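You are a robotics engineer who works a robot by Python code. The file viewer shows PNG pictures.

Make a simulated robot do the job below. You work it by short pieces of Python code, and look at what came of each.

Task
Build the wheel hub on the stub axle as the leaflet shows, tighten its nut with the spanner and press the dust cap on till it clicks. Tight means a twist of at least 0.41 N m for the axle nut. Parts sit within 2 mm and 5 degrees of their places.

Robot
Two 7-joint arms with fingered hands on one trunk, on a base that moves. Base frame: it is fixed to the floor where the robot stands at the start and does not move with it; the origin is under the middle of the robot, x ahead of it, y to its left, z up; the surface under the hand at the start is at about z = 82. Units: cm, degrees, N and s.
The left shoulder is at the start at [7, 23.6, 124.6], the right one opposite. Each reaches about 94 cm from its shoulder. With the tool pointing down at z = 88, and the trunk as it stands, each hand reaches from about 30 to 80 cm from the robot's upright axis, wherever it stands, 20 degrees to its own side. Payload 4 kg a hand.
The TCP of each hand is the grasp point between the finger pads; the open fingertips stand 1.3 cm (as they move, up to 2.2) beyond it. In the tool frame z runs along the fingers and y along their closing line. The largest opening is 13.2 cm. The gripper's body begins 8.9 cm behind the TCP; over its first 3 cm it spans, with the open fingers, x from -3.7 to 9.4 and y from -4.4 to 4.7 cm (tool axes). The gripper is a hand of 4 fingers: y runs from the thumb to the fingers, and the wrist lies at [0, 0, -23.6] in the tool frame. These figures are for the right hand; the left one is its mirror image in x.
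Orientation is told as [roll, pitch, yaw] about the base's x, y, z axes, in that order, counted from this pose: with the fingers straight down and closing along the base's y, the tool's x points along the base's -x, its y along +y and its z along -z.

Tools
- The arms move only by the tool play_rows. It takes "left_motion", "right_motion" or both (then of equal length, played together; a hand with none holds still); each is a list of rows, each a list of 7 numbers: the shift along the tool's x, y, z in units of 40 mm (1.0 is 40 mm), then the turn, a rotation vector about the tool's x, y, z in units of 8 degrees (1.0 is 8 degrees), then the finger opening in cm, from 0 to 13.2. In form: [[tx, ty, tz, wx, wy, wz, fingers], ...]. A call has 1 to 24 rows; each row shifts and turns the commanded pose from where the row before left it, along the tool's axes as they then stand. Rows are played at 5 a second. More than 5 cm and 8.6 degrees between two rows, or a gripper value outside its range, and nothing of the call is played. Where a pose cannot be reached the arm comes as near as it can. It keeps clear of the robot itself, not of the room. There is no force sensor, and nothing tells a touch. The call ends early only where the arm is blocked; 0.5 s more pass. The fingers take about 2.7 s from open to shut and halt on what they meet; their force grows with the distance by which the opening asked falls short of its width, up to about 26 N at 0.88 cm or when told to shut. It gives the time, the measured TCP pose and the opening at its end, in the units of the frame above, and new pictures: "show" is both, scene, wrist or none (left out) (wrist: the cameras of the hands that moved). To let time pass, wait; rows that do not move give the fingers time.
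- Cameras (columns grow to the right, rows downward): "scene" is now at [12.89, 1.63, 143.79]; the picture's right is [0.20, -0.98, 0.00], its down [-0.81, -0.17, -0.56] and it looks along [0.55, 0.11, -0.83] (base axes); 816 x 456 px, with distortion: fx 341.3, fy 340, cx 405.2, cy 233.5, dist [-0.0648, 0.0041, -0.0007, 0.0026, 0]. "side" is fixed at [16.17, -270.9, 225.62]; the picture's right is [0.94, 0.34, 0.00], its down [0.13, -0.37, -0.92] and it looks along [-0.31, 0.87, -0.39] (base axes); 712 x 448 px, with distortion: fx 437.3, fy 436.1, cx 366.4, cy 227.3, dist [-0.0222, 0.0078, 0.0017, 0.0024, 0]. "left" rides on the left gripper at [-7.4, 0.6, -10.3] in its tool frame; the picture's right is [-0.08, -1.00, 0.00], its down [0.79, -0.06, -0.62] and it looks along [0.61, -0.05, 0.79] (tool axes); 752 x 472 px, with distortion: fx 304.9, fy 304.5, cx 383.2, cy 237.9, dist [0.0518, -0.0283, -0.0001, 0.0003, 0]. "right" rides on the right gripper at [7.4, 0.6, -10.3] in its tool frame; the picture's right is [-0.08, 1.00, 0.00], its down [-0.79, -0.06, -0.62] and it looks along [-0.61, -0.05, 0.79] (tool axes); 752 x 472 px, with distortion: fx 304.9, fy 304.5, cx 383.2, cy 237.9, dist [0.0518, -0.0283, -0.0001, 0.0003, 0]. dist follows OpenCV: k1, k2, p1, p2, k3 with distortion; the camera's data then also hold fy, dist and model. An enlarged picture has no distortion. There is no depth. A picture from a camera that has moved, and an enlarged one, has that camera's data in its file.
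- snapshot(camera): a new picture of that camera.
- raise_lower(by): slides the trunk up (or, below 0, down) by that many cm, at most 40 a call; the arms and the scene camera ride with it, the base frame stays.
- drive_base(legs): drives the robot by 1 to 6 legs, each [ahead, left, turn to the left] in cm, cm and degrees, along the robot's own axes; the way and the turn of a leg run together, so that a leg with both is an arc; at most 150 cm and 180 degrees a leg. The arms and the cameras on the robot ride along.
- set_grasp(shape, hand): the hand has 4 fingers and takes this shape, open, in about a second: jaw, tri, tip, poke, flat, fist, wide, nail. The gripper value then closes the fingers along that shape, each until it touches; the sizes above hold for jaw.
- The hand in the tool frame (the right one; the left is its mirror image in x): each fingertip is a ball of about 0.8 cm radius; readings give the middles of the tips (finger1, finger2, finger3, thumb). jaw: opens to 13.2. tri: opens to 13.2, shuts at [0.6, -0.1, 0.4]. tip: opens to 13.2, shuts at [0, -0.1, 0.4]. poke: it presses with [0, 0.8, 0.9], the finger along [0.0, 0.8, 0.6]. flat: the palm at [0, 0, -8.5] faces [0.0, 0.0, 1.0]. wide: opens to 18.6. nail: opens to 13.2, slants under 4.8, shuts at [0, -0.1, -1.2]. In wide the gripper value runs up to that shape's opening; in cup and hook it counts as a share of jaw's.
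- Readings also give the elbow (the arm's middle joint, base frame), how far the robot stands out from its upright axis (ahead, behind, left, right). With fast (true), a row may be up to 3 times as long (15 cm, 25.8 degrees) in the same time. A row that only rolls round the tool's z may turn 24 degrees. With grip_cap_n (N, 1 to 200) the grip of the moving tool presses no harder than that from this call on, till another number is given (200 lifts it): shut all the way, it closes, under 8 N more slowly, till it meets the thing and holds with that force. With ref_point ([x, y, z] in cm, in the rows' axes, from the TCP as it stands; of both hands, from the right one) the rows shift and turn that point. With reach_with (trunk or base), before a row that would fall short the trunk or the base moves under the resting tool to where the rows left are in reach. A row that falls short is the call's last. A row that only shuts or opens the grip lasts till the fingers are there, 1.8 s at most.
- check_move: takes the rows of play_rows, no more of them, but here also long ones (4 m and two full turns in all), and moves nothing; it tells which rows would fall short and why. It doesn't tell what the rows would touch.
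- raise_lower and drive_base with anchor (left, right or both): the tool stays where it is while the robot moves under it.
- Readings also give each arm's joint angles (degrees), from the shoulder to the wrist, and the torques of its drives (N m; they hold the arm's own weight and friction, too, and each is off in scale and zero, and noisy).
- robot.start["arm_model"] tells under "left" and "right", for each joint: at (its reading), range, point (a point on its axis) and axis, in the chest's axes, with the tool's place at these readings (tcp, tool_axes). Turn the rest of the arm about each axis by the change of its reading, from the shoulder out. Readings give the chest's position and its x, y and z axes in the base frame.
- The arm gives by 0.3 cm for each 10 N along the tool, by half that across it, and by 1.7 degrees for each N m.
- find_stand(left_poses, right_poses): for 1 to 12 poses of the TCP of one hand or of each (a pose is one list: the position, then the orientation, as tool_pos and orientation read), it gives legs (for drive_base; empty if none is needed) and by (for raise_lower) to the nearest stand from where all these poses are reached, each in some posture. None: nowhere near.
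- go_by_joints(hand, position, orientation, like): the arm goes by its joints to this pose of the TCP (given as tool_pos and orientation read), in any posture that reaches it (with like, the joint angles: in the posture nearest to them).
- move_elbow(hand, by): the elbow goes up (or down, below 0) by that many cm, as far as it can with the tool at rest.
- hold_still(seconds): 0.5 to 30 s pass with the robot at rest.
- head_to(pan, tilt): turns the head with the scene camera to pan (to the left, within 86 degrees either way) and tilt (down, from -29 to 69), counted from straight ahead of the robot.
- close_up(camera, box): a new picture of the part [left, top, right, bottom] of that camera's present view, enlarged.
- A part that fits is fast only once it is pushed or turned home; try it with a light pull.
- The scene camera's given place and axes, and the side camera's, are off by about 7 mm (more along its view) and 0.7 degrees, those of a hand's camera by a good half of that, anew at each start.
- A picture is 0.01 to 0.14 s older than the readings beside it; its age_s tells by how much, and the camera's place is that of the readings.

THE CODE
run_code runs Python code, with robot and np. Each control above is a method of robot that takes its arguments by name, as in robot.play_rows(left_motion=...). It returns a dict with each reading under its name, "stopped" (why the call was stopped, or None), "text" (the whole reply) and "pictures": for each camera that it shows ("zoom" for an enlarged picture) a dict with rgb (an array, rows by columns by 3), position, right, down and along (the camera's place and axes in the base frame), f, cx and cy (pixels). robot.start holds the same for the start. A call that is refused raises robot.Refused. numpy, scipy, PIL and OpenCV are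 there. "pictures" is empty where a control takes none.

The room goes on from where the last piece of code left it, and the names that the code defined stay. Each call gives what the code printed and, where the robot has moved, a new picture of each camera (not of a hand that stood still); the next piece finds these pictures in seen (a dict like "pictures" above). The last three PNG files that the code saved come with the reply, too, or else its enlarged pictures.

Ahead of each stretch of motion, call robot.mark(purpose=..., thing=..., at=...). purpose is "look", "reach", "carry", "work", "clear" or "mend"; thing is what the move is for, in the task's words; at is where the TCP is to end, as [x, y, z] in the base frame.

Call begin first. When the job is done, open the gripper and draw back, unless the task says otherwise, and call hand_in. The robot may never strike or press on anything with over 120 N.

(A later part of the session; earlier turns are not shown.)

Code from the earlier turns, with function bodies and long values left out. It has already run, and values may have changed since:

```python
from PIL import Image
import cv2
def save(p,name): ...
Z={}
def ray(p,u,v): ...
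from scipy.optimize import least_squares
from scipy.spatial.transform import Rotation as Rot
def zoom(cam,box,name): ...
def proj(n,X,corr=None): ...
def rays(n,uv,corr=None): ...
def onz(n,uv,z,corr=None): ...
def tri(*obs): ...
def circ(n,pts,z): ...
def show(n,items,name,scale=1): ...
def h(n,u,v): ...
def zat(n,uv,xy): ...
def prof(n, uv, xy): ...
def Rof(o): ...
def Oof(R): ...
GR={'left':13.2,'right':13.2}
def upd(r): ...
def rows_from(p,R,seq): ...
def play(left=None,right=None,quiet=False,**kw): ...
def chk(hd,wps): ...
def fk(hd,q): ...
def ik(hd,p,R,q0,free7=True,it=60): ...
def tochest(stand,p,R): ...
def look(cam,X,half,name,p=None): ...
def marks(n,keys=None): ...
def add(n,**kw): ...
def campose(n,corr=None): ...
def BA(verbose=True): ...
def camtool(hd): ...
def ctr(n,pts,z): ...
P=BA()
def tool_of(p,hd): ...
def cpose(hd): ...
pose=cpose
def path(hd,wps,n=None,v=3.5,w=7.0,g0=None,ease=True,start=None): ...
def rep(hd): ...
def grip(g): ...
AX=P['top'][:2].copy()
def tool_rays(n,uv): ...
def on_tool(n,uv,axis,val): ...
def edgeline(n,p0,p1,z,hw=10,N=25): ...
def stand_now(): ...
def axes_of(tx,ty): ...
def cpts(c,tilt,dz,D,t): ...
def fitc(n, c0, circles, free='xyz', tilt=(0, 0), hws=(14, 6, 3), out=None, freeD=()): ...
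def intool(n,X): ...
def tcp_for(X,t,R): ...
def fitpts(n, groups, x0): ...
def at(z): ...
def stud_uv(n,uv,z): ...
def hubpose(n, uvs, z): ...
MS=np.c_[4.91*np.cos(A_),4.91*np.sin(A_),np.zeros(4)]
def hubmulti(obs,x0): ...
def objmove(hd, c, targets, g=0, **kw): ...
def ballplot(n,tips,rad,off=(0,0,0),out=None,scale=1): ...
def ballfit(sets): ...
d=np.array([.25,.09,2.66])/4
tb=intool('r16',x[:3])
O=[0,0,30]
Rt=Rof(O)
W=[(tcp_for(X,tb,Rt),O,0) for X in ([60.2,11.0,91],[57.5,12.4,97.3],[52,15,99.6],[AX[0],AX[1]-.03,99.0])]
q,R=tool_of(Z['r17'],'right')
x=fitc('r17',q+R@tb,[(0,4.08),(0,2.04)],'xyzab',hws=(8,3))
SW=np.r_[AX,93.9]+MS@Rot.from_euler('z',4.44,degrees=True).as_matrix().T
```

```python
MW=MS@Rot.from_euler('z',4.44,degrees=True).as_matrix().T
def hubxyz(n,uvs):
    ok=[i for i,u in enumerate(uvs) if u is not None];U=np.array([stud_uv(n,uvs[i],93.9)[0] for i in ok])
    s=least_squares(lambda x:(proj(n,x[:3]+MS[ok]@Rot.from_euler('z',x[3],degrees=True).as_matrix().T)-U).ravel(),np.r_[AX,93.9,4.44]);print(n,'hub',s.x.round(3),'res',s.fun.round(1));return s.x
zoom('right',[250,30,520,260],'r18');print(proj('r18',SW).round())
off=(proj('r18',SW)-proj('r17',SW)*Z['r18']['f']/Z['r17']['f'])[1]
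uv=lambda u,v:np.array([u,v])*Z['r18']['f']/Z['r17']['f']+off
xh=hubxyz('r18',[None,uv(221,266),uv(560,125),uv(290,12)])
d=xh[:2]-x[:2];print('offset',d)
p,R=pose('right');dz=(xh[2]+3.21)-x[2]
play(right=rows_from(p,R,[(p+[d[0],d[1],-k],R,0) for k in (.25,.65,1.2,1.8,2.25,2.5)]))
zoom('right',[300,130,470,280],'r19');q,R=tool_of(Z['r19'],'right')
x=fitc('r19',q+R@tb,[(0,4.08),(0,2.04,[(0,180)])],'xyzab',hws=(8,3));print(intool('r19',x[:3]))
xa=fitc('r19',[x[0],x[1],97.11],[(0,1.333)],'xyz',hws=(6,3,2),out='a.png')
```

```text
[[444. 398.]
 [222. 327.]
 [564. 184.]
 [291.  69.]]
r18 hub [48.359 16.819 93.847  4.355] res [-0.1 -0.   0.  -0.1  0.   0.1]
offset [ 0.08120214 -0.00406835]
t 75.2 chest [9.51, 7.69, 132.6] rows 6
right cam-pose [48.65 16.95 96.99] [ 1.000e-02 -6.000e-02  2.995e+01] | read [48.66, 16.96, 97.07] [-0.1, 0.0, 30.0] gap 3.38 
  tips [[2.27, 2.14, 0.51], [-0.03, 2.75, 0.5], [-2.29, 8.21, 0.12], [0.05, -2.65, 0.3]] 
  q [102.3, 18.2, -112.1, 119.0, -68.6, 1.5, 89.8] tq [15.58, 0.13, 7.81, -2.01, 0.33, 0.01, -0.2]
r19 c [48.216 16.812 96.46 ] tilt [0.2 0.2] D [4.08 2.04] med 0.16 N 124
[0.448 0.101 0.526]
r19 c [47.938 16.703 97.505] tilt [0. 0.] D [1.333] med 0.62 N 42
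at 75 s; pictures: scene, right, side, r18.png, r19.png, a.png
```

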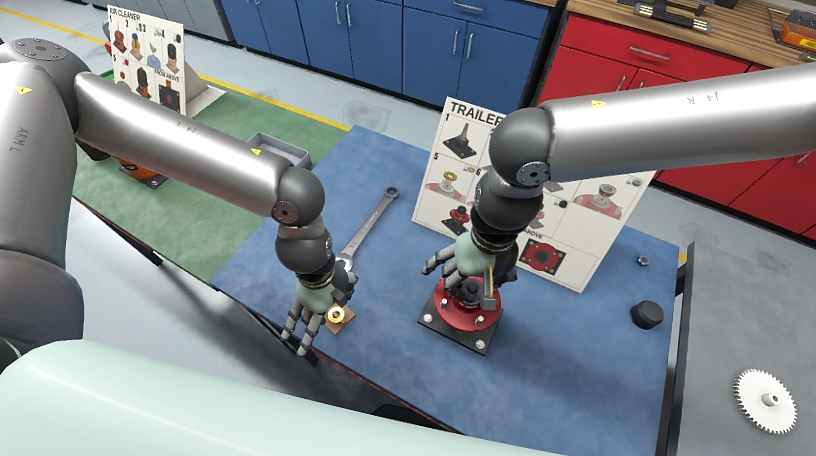

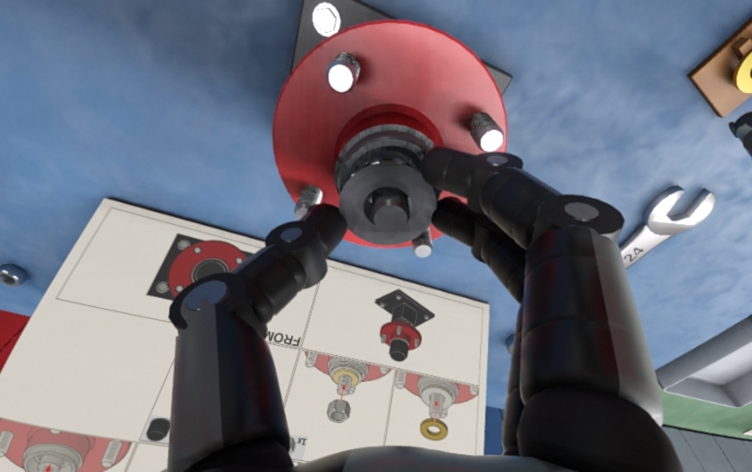

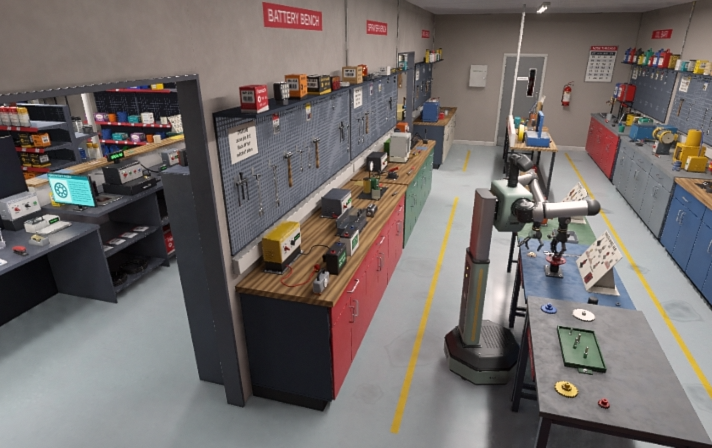

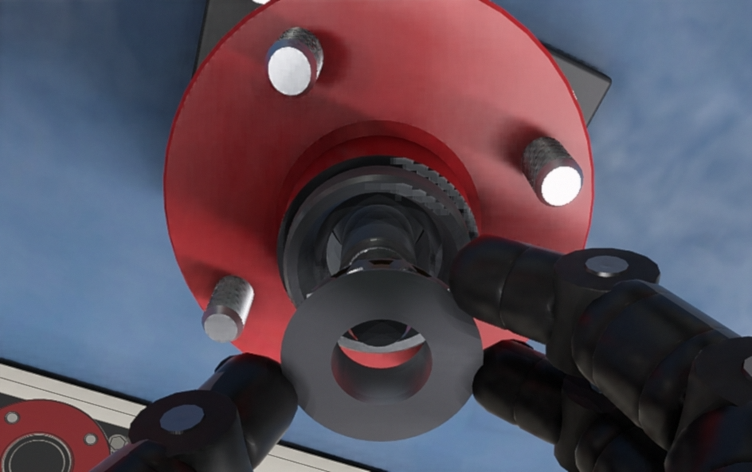

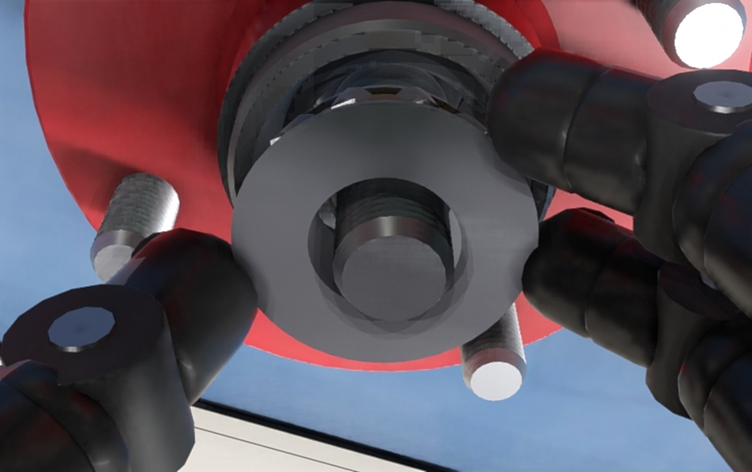

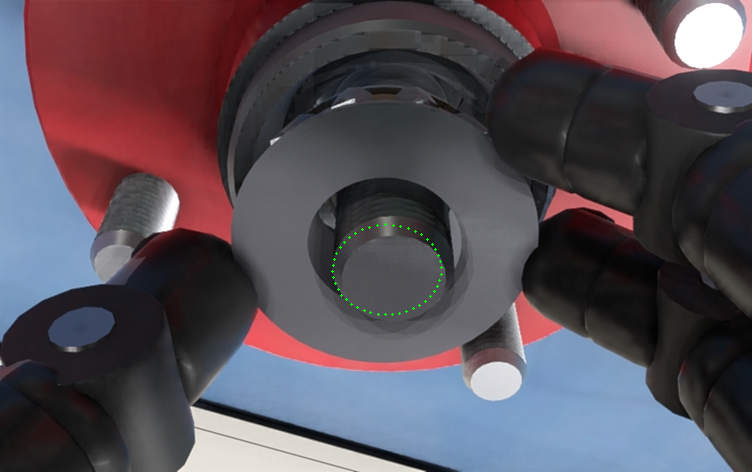

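```python
c,D=circ('r19',[(341,279),(446,279),(393,236),(393,321)],97.11);print(c,D)
xa=fitc('r19',[*c,97.11],[(0,1.333)],'xyz',hws=(4,2))
zoom('right',[270,40,540,270],'r20');U=proj('r20',SW);print(U.round())
xh=hubxyz('r20',[U[0],None,U[2],U[3]]);print('offset',xh[:2]-x[:2],'bearing top below tip',xh[2]+3.21-x[2])
```

```text
[48.27 16.97] 1.34
r19 c [48.244 16.955 97.131] tilt [0. 0.] D [1.333] med 0.18 N 89
[[410. 431.]
 [163. 356.]
 [549. 202.]
 [237.  74.]]
r20 hub [48.28  16.979 93.895  4.381] res [-0.1 -0.2  0.2  0.1 -0.1  0.1]
offset [0.06389923 0.16643635] bearing top below tip 0.6445711187115819
at 75 s; pictures: r20.png
```

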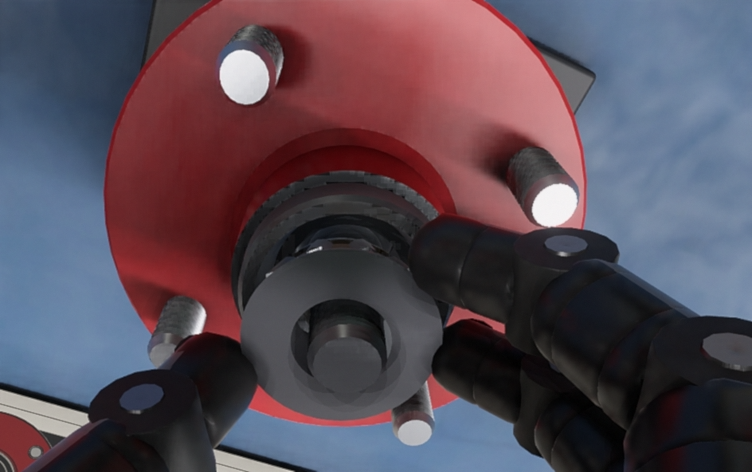

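```python
p,R=pose('right');d=[.05,.15]
play(right=rows_from(p,R,[(p+[d[0],d[1],-k],R,0) for k in (.1,.35,.6,.8,.95)]))
zoom('right',[270,40,540,290],'r21');q,R=tool_of(Z['r21'],'right')
x=fitc('r21',q+R@tb,[(0,4.08),(0,2.04,[(0,180)])],'xyzab',hws=(8,3));print(intool('r21',x[:3]))
U=proj('r21',SW);xh=hubxyz('r21',[U[0],None,U[2],U[3]]);print('offset',xh[:2]-x[:2],'bearing top below tip',xh[2]+3.21-x[2])
```

```text
t 76.6 chest [9.38, 7.67, 132.55] rows 5
right cam-pose [48.8  17.02 96.05] [-2.000e-02  3.000e-02  2.996e+01] | read [48.81, 17.13, 96.0] [0.0, 0.1, 30.0] gap 3.39 
  tips [[2.32, 2.33, 0.46], [0.0, 2.65, 0.48], [-2.29, 8.21, 0.12], [0.05, -2.65, 0.3]] 
  q [101.2, 17.8, -112.7, 117.7, -68.0, 0.6, 88.8] tq [16.19, -0.16, 7.23, -2.19, -0.22, -0.32, -0.16]
r21 c [48.313 16.821 95.504] tilt [-0.4  2.1] D [4.08 2.04] med 0.22 N 129
[0.521 0.076 0.542]
r21 hub [48.298 16.799 93.892  4.412] res [ 0.  -0.2  0.1  0.2 -0.1  0. ]
offset [-0.01522523 -0.02140967] bearing top below tip 1.5981623622830767
at 77 s; pictures: scene, right, side, r21.png
```

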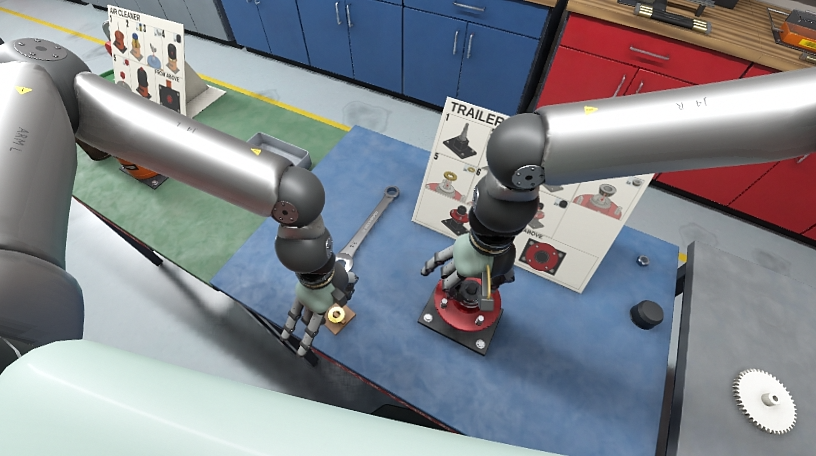

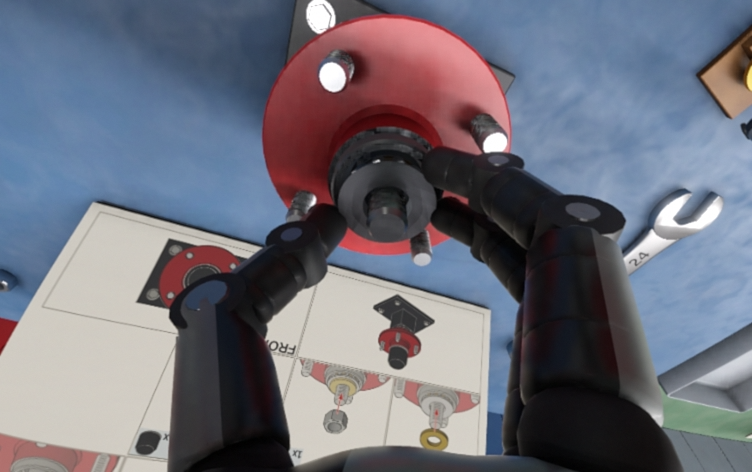

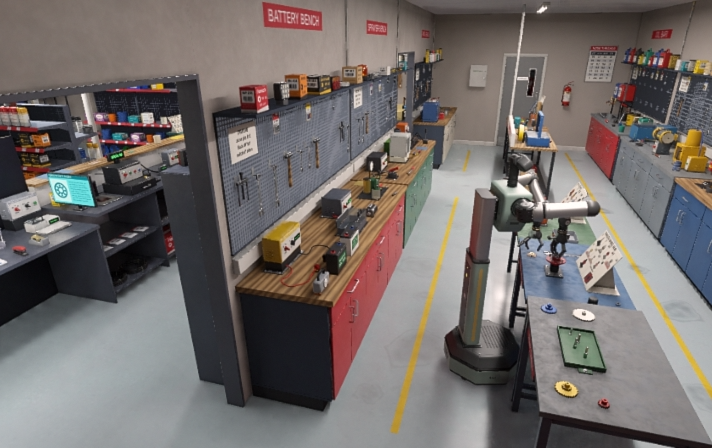

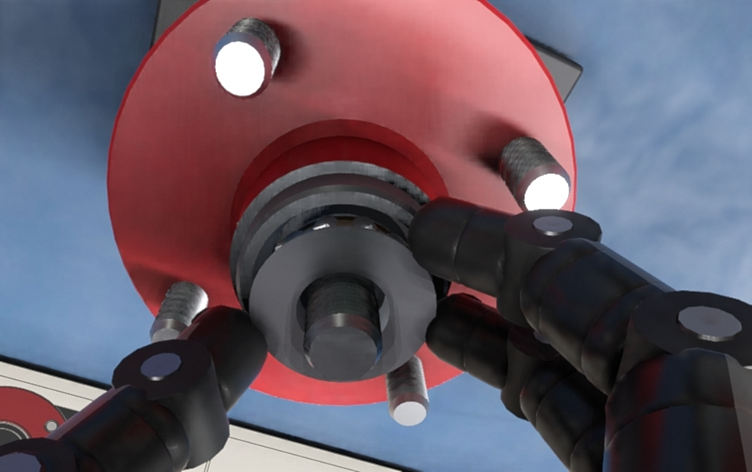

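```python
robot.mark(purpose='clear',thing='outer bearing',at=[48.8,17.05,96.0])
play(right=grip(5.0))
zoom('right',[270,40,540,290],'r22');look('side',[48,17,95],3,'side26')
U=proj('r22',SW);xh=hubxyz('r22',[U[0],None,U[2],U[3]])
x=fitc('r22',[xh[0],xh[1],94.7],[(0,4.08),(0,2.04,[(20,160)])],'xyzab',hws=(8,3),out='a.png');print('top below tip',xh[2]+3.21-x[2])
```

```text
t 78.0 chest [9.49, 7.64, 132.6] rows 1
right cam-pose [48.84 16.97 96.04] [-0.11 -0.05 29.98] | read [48.84, 17.09, 95.99] [-0.1, 0.0, 30.0] gap 4.95 
  tips [[2.33, 3.29, 0.52], [-0.01, 3.29, 0.49], [-2.29, 9.96, -0.96], [0.0, -3.41, 0.42]] 
  q [101.2, 17.8, -112.7, 117.9, -68.1, 0.5, 89.0] tq [15.63, -0.95, 7.96, -1.79, 0.22, 0.12, -0.17]
r22 hub [48.287 16.802 93.914  4.512] res [ 0.4 -0.4 -0.   0.6 -0.2 -0.2]
r22 c [48.278 16.785 95.014] tilt [ 1.  -2.2] D [4.08 2.04] med 0.15 N 115
top below tip 2.1094253718731864
at 78 s; pictures: scene, right, side, r22.png, side26.png, a.png
```

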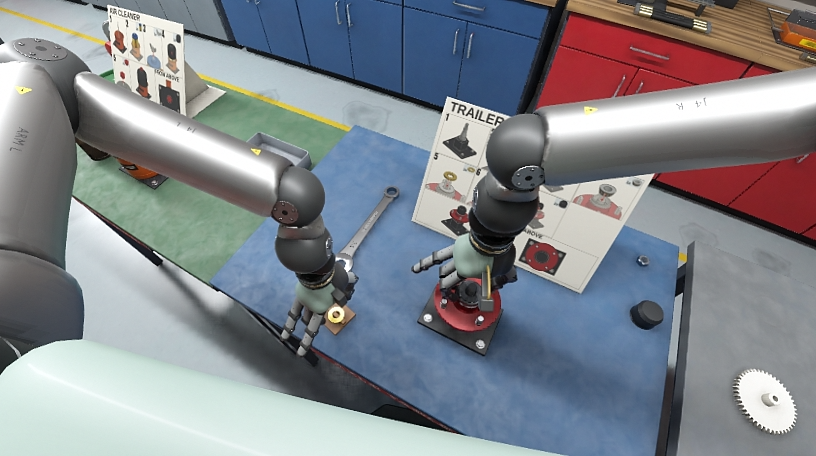

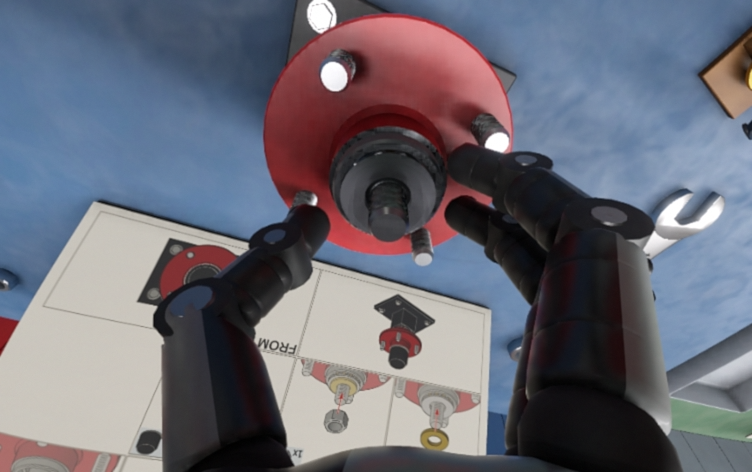

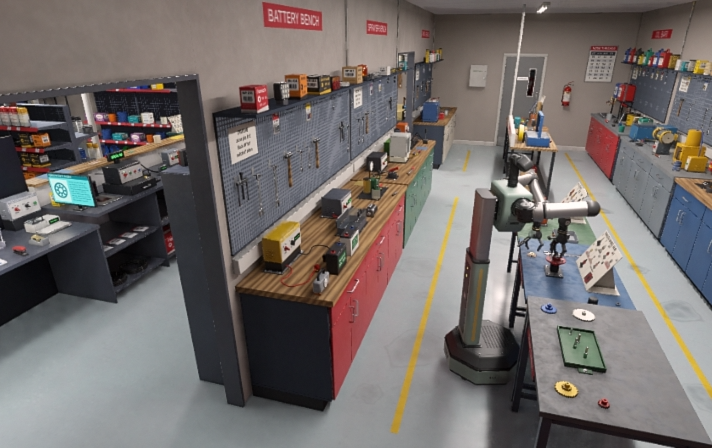

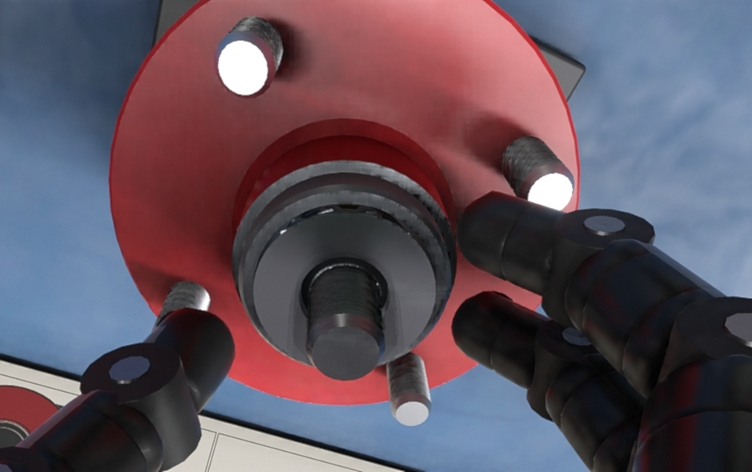

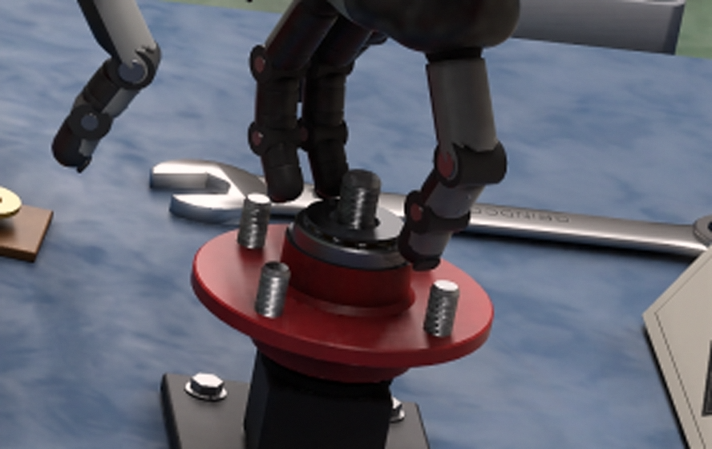

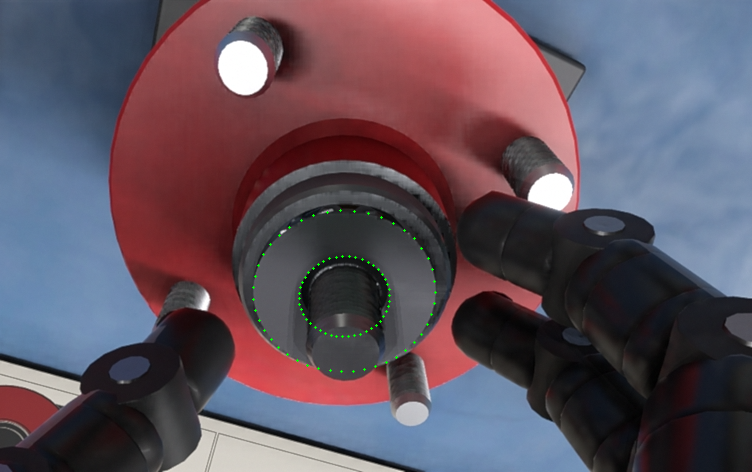

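```python
xl=fitc('s_hub2',[55.3,-2.49,87.82],[(0,4.72),(0,4.155)],'xy',hws=(6,3))
for z in (86.5,86.8,87.0):
    print(z,circ('s_hub2',[(360,178),(452,178),(406,141),(406,213)],z),circ('s_hub2',[(349,175),(463,175),(406,133)],z))
xl=fitc('r5',[55.32,-2.57,87.86],[(0,4.155)],'xy',hws=(6,3))
for z in (86.5,86.8,87.0): print(z,circ('r5',[(310,226),(437,226),(373,172),(373,279)],z))
zoom('right',[335,140,445,250],'r23')
x=fitc('r23',x[:3],[(0,4.08,[(-50,60),(120,230)]),(0,2.04,[(-10,190)])],'xyzab',hws=(6,3,2),out='a.png')
Image.fromarray((255*(Z['r23']['rgb']/255.)**.55).astype(np.uint8)).save('b.png')
zoom('right',[130,190,480,472],'r24') ;
```

```text
s_hub2 c [55.299 -2.46  87.82 ] tilt [0. 0.] D [4.72  4.155] med 0.24 N 178
86.5 (array([55.5 , -2.49]), 2.75) (array([55.42, -2.51]), 3.48)
86.8 (array([55.28, -2.46]), 2.74) (array([55.2 , -2.49]), 3.46)
87.0 (array([55.13, -2.45]), 2.73) (array([55.05, -2.48]), 3.45)
r5 c [55.311 -2.566 87.86 ] tilt [0. 0.] D [4.155] med 0.16 N 90
86.5 (array([55.5 , -2.54]), 2.81)
86.8 (array([55.3 , -2.54]), 2.73)
87.0 (array([55.16, -2.55]), 2.68)
r23 c [48.262 16.782 95.026] tilt [ 0.1 -0.3] D [4.08 2.04] med 0.03 N 107
at 78 s; pictures: a.png, b.png, r24.png
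```

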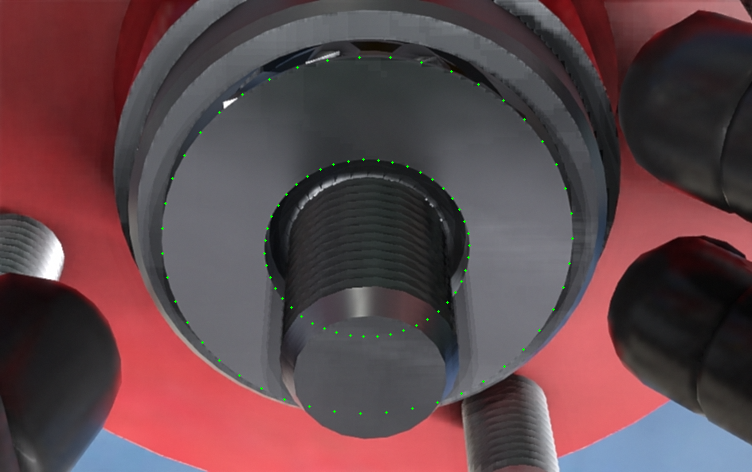

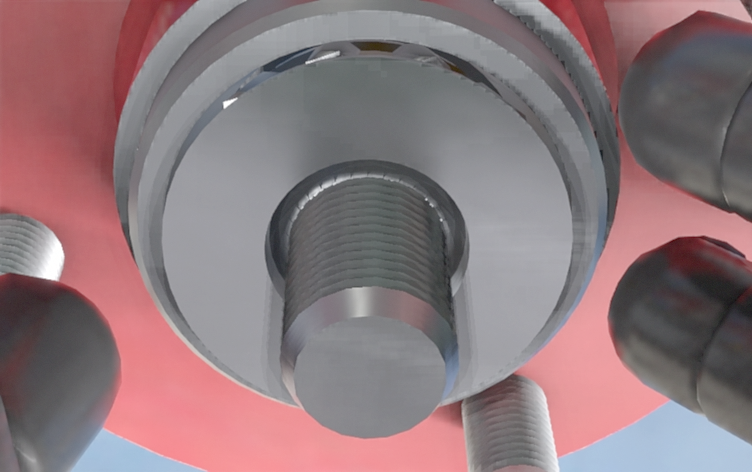

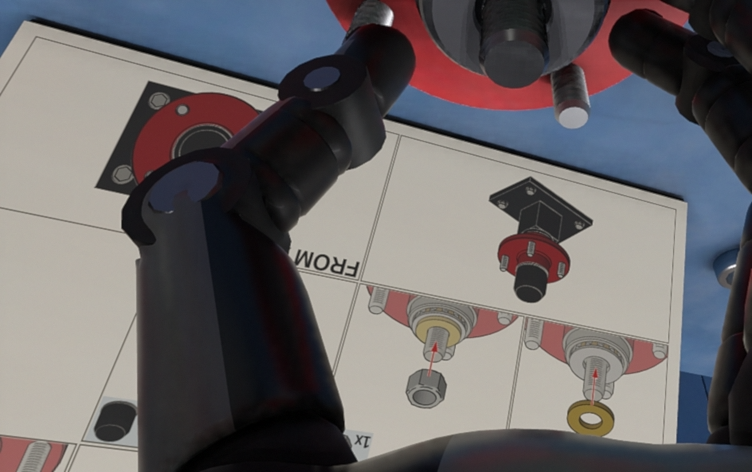

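```python
NU=P['nut']
for n,pts in (('r3_nut',[(366,148),(297,172),(436,173)]),('r_cap',[(400,369),(375,381),(427,379)]),('s_nut',[(326,141),(297,129),(353,135)])):
    x=fitc(n,onz(n,{'r3_nut':(356,257),'r_cap':(401,407),'s_nut':(330,98)}[n],NU[2]),[(0,2.3)],'xy',freeD=[0],hws=(5,3))
    Q=onz(n,pts,82.05)-x[:3];print(np.degrees(np.arctan2(Q[:,1],Q[:,0])).round(1),np.hypot(Q[:,0],Q[:,1]).round(2))
look('scene',NU,2.5,'s16');zoom('right',[0,255,70,305],'r25')
x=fitc('l23',P['washer'],[(0,3.4),(0,1.67)],'xyzab',freeD=[1],hws=(20,8,3));print(intool('l23',x[:3]))
for n in ['s_washer','s2_brg','l2_brg','l_brg']: fitc(n,P['washer'],[(0,3.4),(0,1.67)],'xy',freeD=[0,1],hws=(10,4,2))
fitc('l23',x[:3],[(0,3.4,[(190,350)]),(0,1.67,[(10,170)]),(-.3,3.4,[(60,120)])],'xyz',freeD=[2],hws=(4,2));
```

```text
r3_nut c [ 82.975 -13.781  83.191] tilt [0. 0.] D [2.352] med 0.19 N 89
[ 175.9 -123.6  125.4] [1.55 1.46 1.5 ]
r_cap c [ 82.905 -13.822  83.191] tilt [0. 0.] D [2.36] med 0.13 N 90
[ 177.6 -121.4  117.4] [1.31 1.36 1.39]
s_nut c [ 82.914 -13.764  83.191] tilt [0. 0.] D [2.348] med 0.06 N 89
[-174.1  128.9 -121. ] [1.39 1.42 1.5 ]
l23 c [34.442 38.783 83.412] tilt [-0.4  0.1] D [3.4   1.668] med 0.06 N 180
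[-0.445 -0.018  4.222]
s_washer c [34.299 38.581 83.529] tilt [0. 0.] D [3.396 1.668] med 0.01 N 180
s2_brg c [34.315 38.615 83.529] tilt [0. 0.] D [3.403 1.667] med 0.0 N 180
l2_brg c [34.294 38.482 83.529] tilt [0. 0.] D [3.396 1.66 ] med 0.0 N 180
l_brg c [34.304 38.6   83.529] tilt [0. 0.] D [3.401 1.653] med 0.01 N 180
l23 c [34.442 38.796 83.442] tilt [0. 0.] D [3.4   1.67  3.393] med 0.03 N 94
at 78 s; pictures: s16.png, r25.png
```

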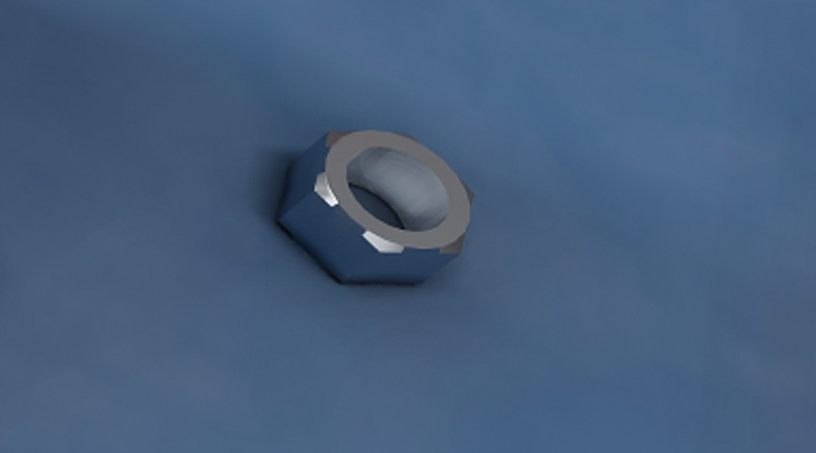

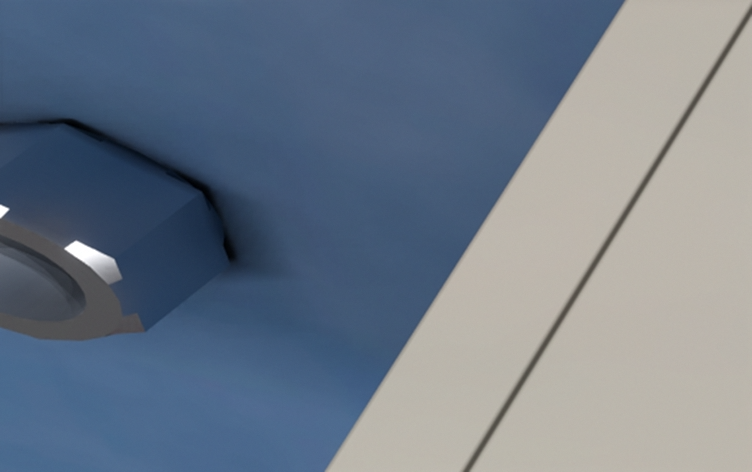

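```python
robot.mark(purpose='clear',thing='outer bearing',at=[52,12,99])
upd(robot.set_grasp(shape='tip',hand='right'));GR['right']=13.2
robot.mark(purpose='reach',thing='washer (left hand), nut (right hand)',at=[34.1,38.1,84.0])
Rr=path('right',[([50.5,16.5,100],[0,0,32],11.5),([62,2,101],[0,0,45],7),([75,-11.5,96],[0,0,60],4.5)],n=14)
p,R=pose('left');t=p+R@[-.28,.2,3.65]
L=path('left',[(t,[0,0,81.4],4.3)],n=14,start=(p,R))
print(robot.check_move(left_motion=L,right_motion=Rr)['text'][:100])
play(L,Rr)
zoom('left',[320,150,460,260],'l25');q,R=tool_of(Z['l25'],'left')
x=fitc('l25',q+R@[-.165,-.22,.57],[(0,3.4),(0,1.668)],'xyzab',hws=(25,8,3));print(intool('l25',x[:3]))
look('side',[34.3,38.6,83.5],3,'side27');
```

```text
every row is in reach
left fingertips at the last pose, as now bent (base frame): [[24.3, 42.5, 85.1
t 83.0 chest [9.57, 7.5, 132.68] rows 14
left cam-pose [34.25 38.75 83.95] [-1.100e-01  7.000e-02  8.117e+01] | read [34.0, 38.66, 84.09] [0.0, 0.0, 81.1] gap 4.43 
  tips [[-2.29, 10.34, -1.21], [-0.03, 3.0, 0.53], [2.29, 10.21, -1.25], [-0.03, -3.15, 0.4]] 
  q [88.4, 41.8, -127.0, 125.6, -58.1, -22.3, -41.9] tq [14.3, -0.28, 7.01, 2.63, 0.02, 0.01, -0.04]
right cam-pose [ 74.81 -11.39  96.12] [-0.17  0.1  59.85] | read [74.85, -11.42, 96.04] [-0.1, 0.2, 59.9] gap 4.52 
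  tips [[2.38, 9.65, -0.82], [0.1, 3.03, 0.57], [-2.23, 10.21, -1.25], [0.02, -3.18, 0.45]] 
  q [107.2, 53.3, -126.7, 88.4, -67.5, 10.5, -5.0] tq [15.75, -4.39, 7.96, -2.78, 0.17, 0.11, -0.14]
l25 c [34.436 38.75  83.351] tilt [-0.4  0.1] D [3.4   1.668] med 0.02 N 180
[-0.026 -0.187  0.599]
at 83 s; pictures: scene, right, left, side, l25.png, side27.png
```

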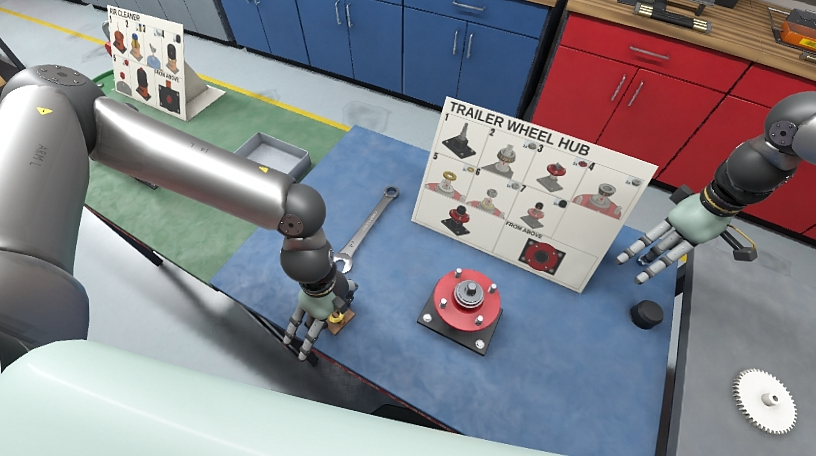

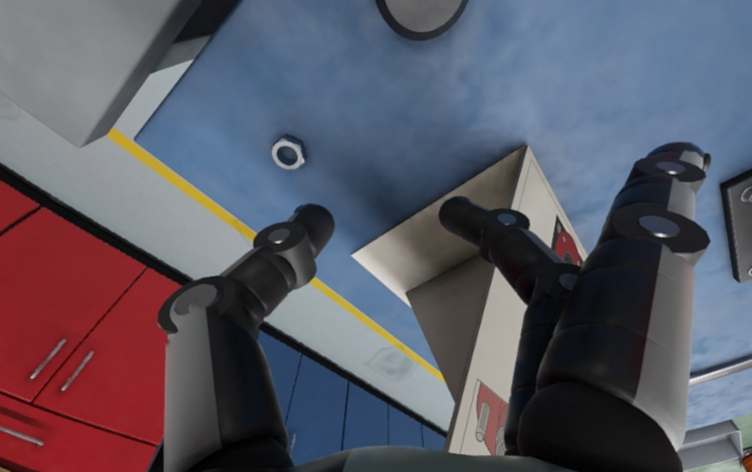

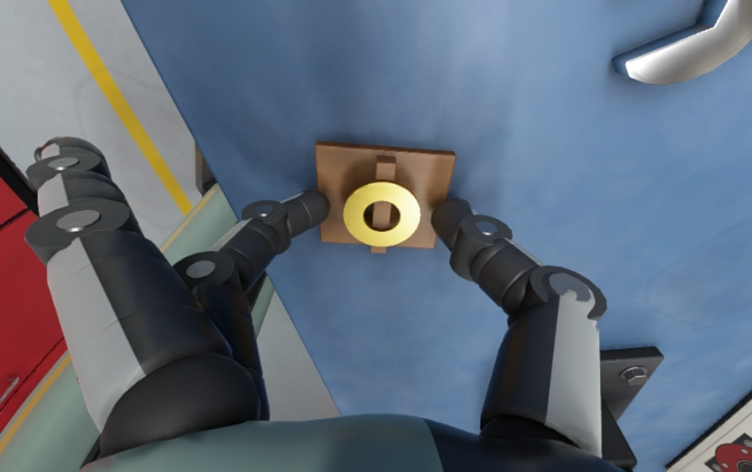

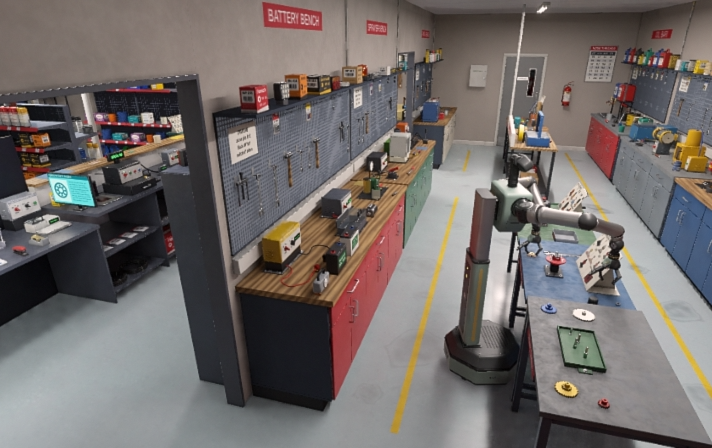

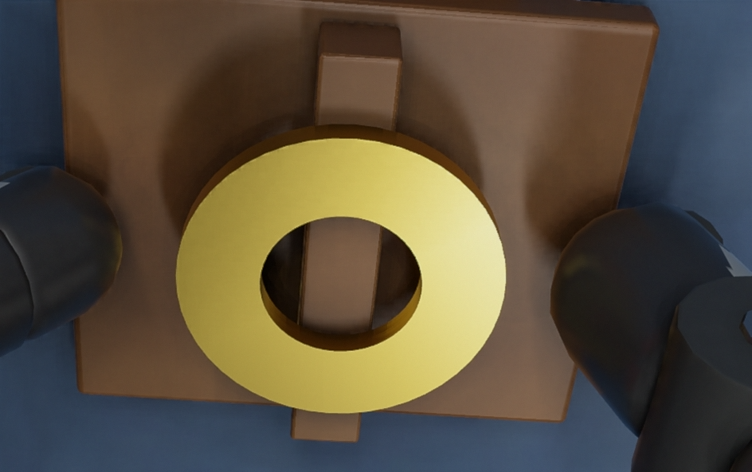

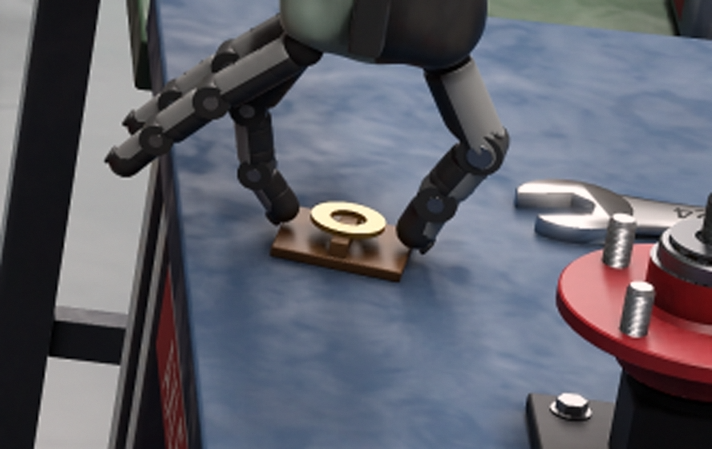

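```python
a=onz('l25',(322,56),x[2]-.3);print('rail top corner',a,'bottom',zat('l25',(322,26),a[:2]))
print('washer top z side',zat('side27',(348,215),[34.31,38.6]))
q,R=tool_of(Z['l25'],'left')
pl=tri(('s2_brg',191,215),('l2_brg',107,246),('s_washer',449,381));print('plate corner top',pl, tri(('s2_brg',307,102),('l2_brg',231,88),('s_washer',599,149)))
zoom('side',[527,243,547,258],'side28');Image.fromarray(cv2.resize(Z['side28']['rgb'].astype(np.uint8),None,fx=2,fy=2,interpolation=cv2.INTER_CUBIC)).save('a.png')
u=np.array([np.cos(np.radians(171.3)),np.sin(np.radians(171.3))])
show('side28',[(*(np.array([34.31,38.6])+u*s),z) for s in np.arange(-4,4.1,.5) for z in (82.4,83.38)],'a.png',2)
```

```text
rail top corner [34.45075908 41.15681277 83.05106559] bottom [34.44 41.16 82.37]
washer top z side [34.32 38.6  83.62]
plate corner top (array([31.03, 36.44, 82.27]), [0.06, 0.02, 0.04]) (array([36.78, 35.54, 82.39]), [0.03, 0.01, 0.02])
at 83 s; pictures: side28.png, a.png
```

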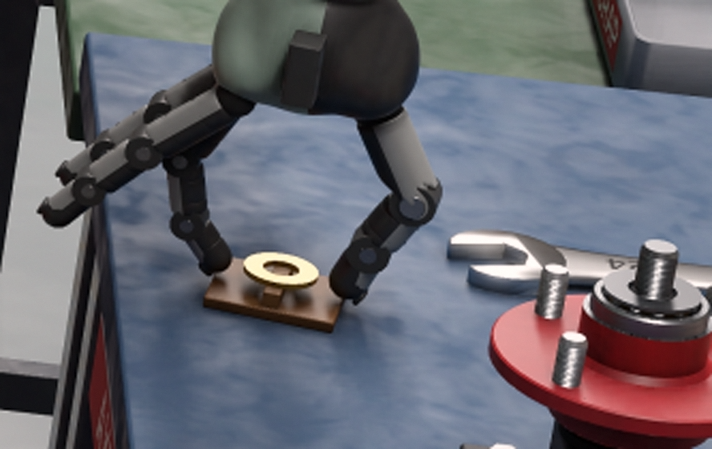

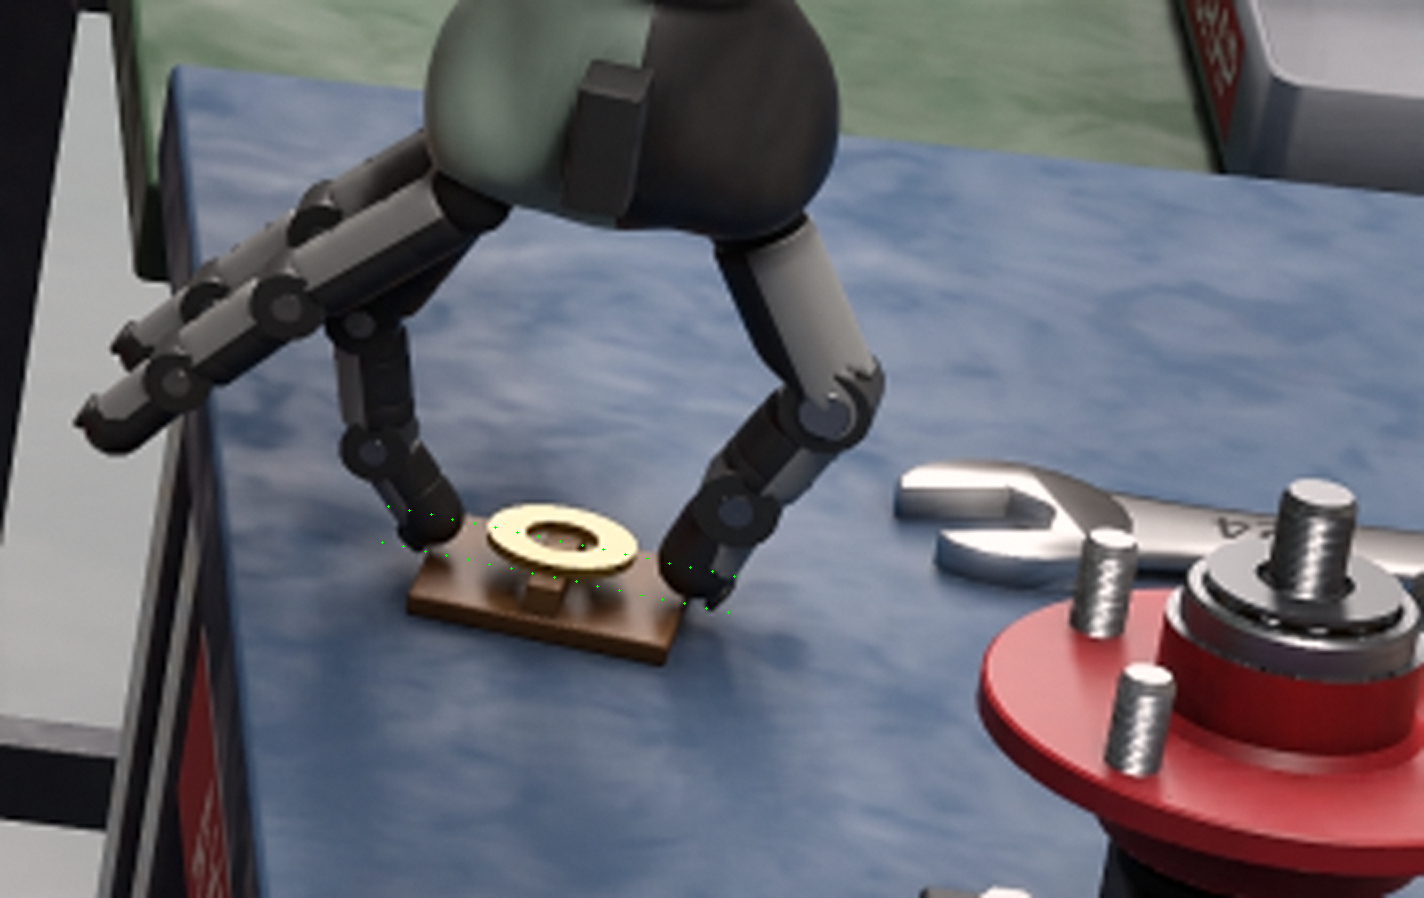

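```python
robot.mark(purpose='reach',thing='washer',at=[34.1,38.55,84.0])
play(left=[[.12/4,0,0,0,0,0,4.0]]+grip(0)+grip(0),grip_cap_n=5,quiet=True)
robot.mark(purpose='carry',thing='washer onto the axle',at=[48.2,16.8,96.3])
play(left=[[0,0,-d/4,0,0,0,0] for d in (.3,.5,.5,.3)])
zoom('left',[320,150,460,260],'l26');q,R=tool_of(Z['l26'],'left')
x=fitc('l26',q+R@[-.14,-.2,.6],[(0,3.4),(0,1.668)],'xyzab',hws=(25,8,3));print(intool('l26',x[:3]))
```

```text
t 86.1 chest [9.57, 7.49, 132.68] rows 4
left cam-pose [33.97 38.61 85.54] [-6.000e-02  1.100e-01  8.119e+01] | read [33.85, 38.53, 85.67] [0.0, 0.0, 81.1] gap 2.95 
  tips [[-2.29, 8.34, 0.09], [-0.04, 2.23, 0.59], [2.29, 8.18, 0.07], [0.04, -2.5, 0.44]] 
  q [90.2, 42.3, -126.1, 127.9, -60.0, -21.3, -39.9] tq [13.97, -0.53, 7.07, 2.05, -0.02, 0.01, -0.01]
l26 c [34.209 38.756 84.86 ] tilt [-0.1  1.3] D [3.4   1.668] med 0.04 N 167
[-0.185 -0.216  0.675]
at 86 s; pictures: scene, left, side, l26.png
```

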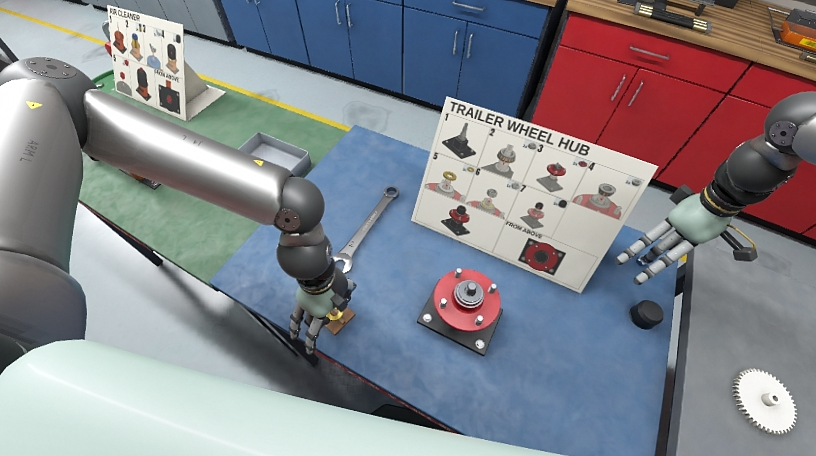

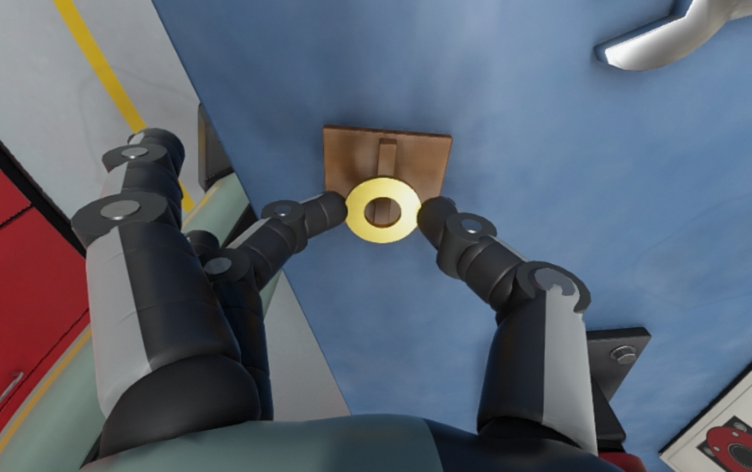

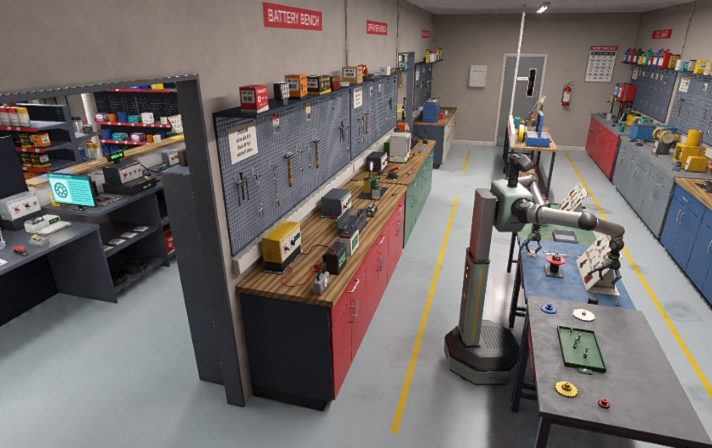

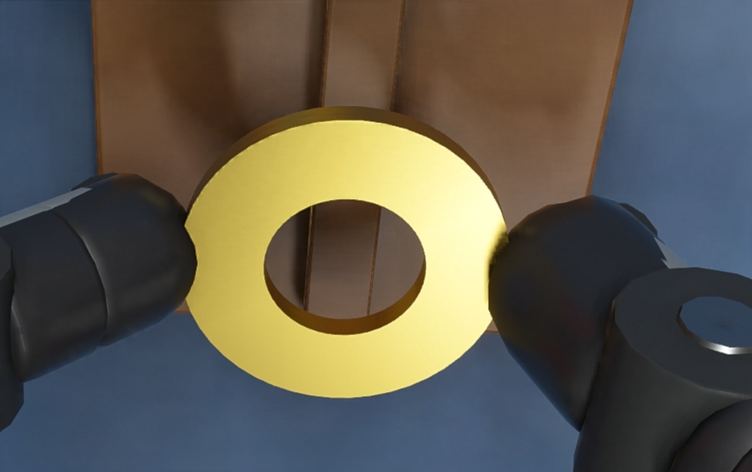

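```python
tb=intool('l26',x[:3]);O=[1.2,0,85];Rt=Rof(O)
W=[(tcp_for(X,tb,Rt),O,0) for X in ([36.5,35,91.5],[42.5,26,98],[47,19.5,99],[AX[0]+.08,AX[1]+.25,97.9])]
play(left=path('left',W,v=2.8))
zoom('left',[320,150,460,260],'l27');q,R=tool_of(Z['l27'],'left')
x=fitc('l27',q+R@tb,[(0,3.4),(0,1.668)],'xyzab',hws=(10,4,2));print(intool('l27',x[:3]))
zoom('left',[250,30,520,280],'l28');print(proj('l28',SW+[.1,.25,-.1]).round())
```

```text
t 90.0 chest [9.53, 7.43, 132.47] rows 14
left cam-pose [48.24 16.8  98.45] [ 1.22 -0.33 84.89] | read [47.85, 16.71, 98.58] [1.3, -0.4, 84.8] gap 2.94 
  tips [[-2.33, 8.21, 0.05], [-0.04, 2.23, 0.59], [2.29, 8.18, 0.07], [0.04, -2.5, 0.44]] 
  q [103.8, 1.1, -108.5, 107.1, -69.3, 8.9, -11.0] tq [17.87, 2.38, 9.24, -1.03, 0.06, 0.01, -0.01]
l27 c [48.457 16.986 97.737] tilt [0.5 3.1] D [3.4   1.668] med 0.03 N 167
[-0.204 -0.218  0.708]
[[501. 121.]
 [491. 356.]
 [222. 146.]
 [274. 369.]]
at 90 s; pictures: scene, left, side, l27.png, l28.png
```

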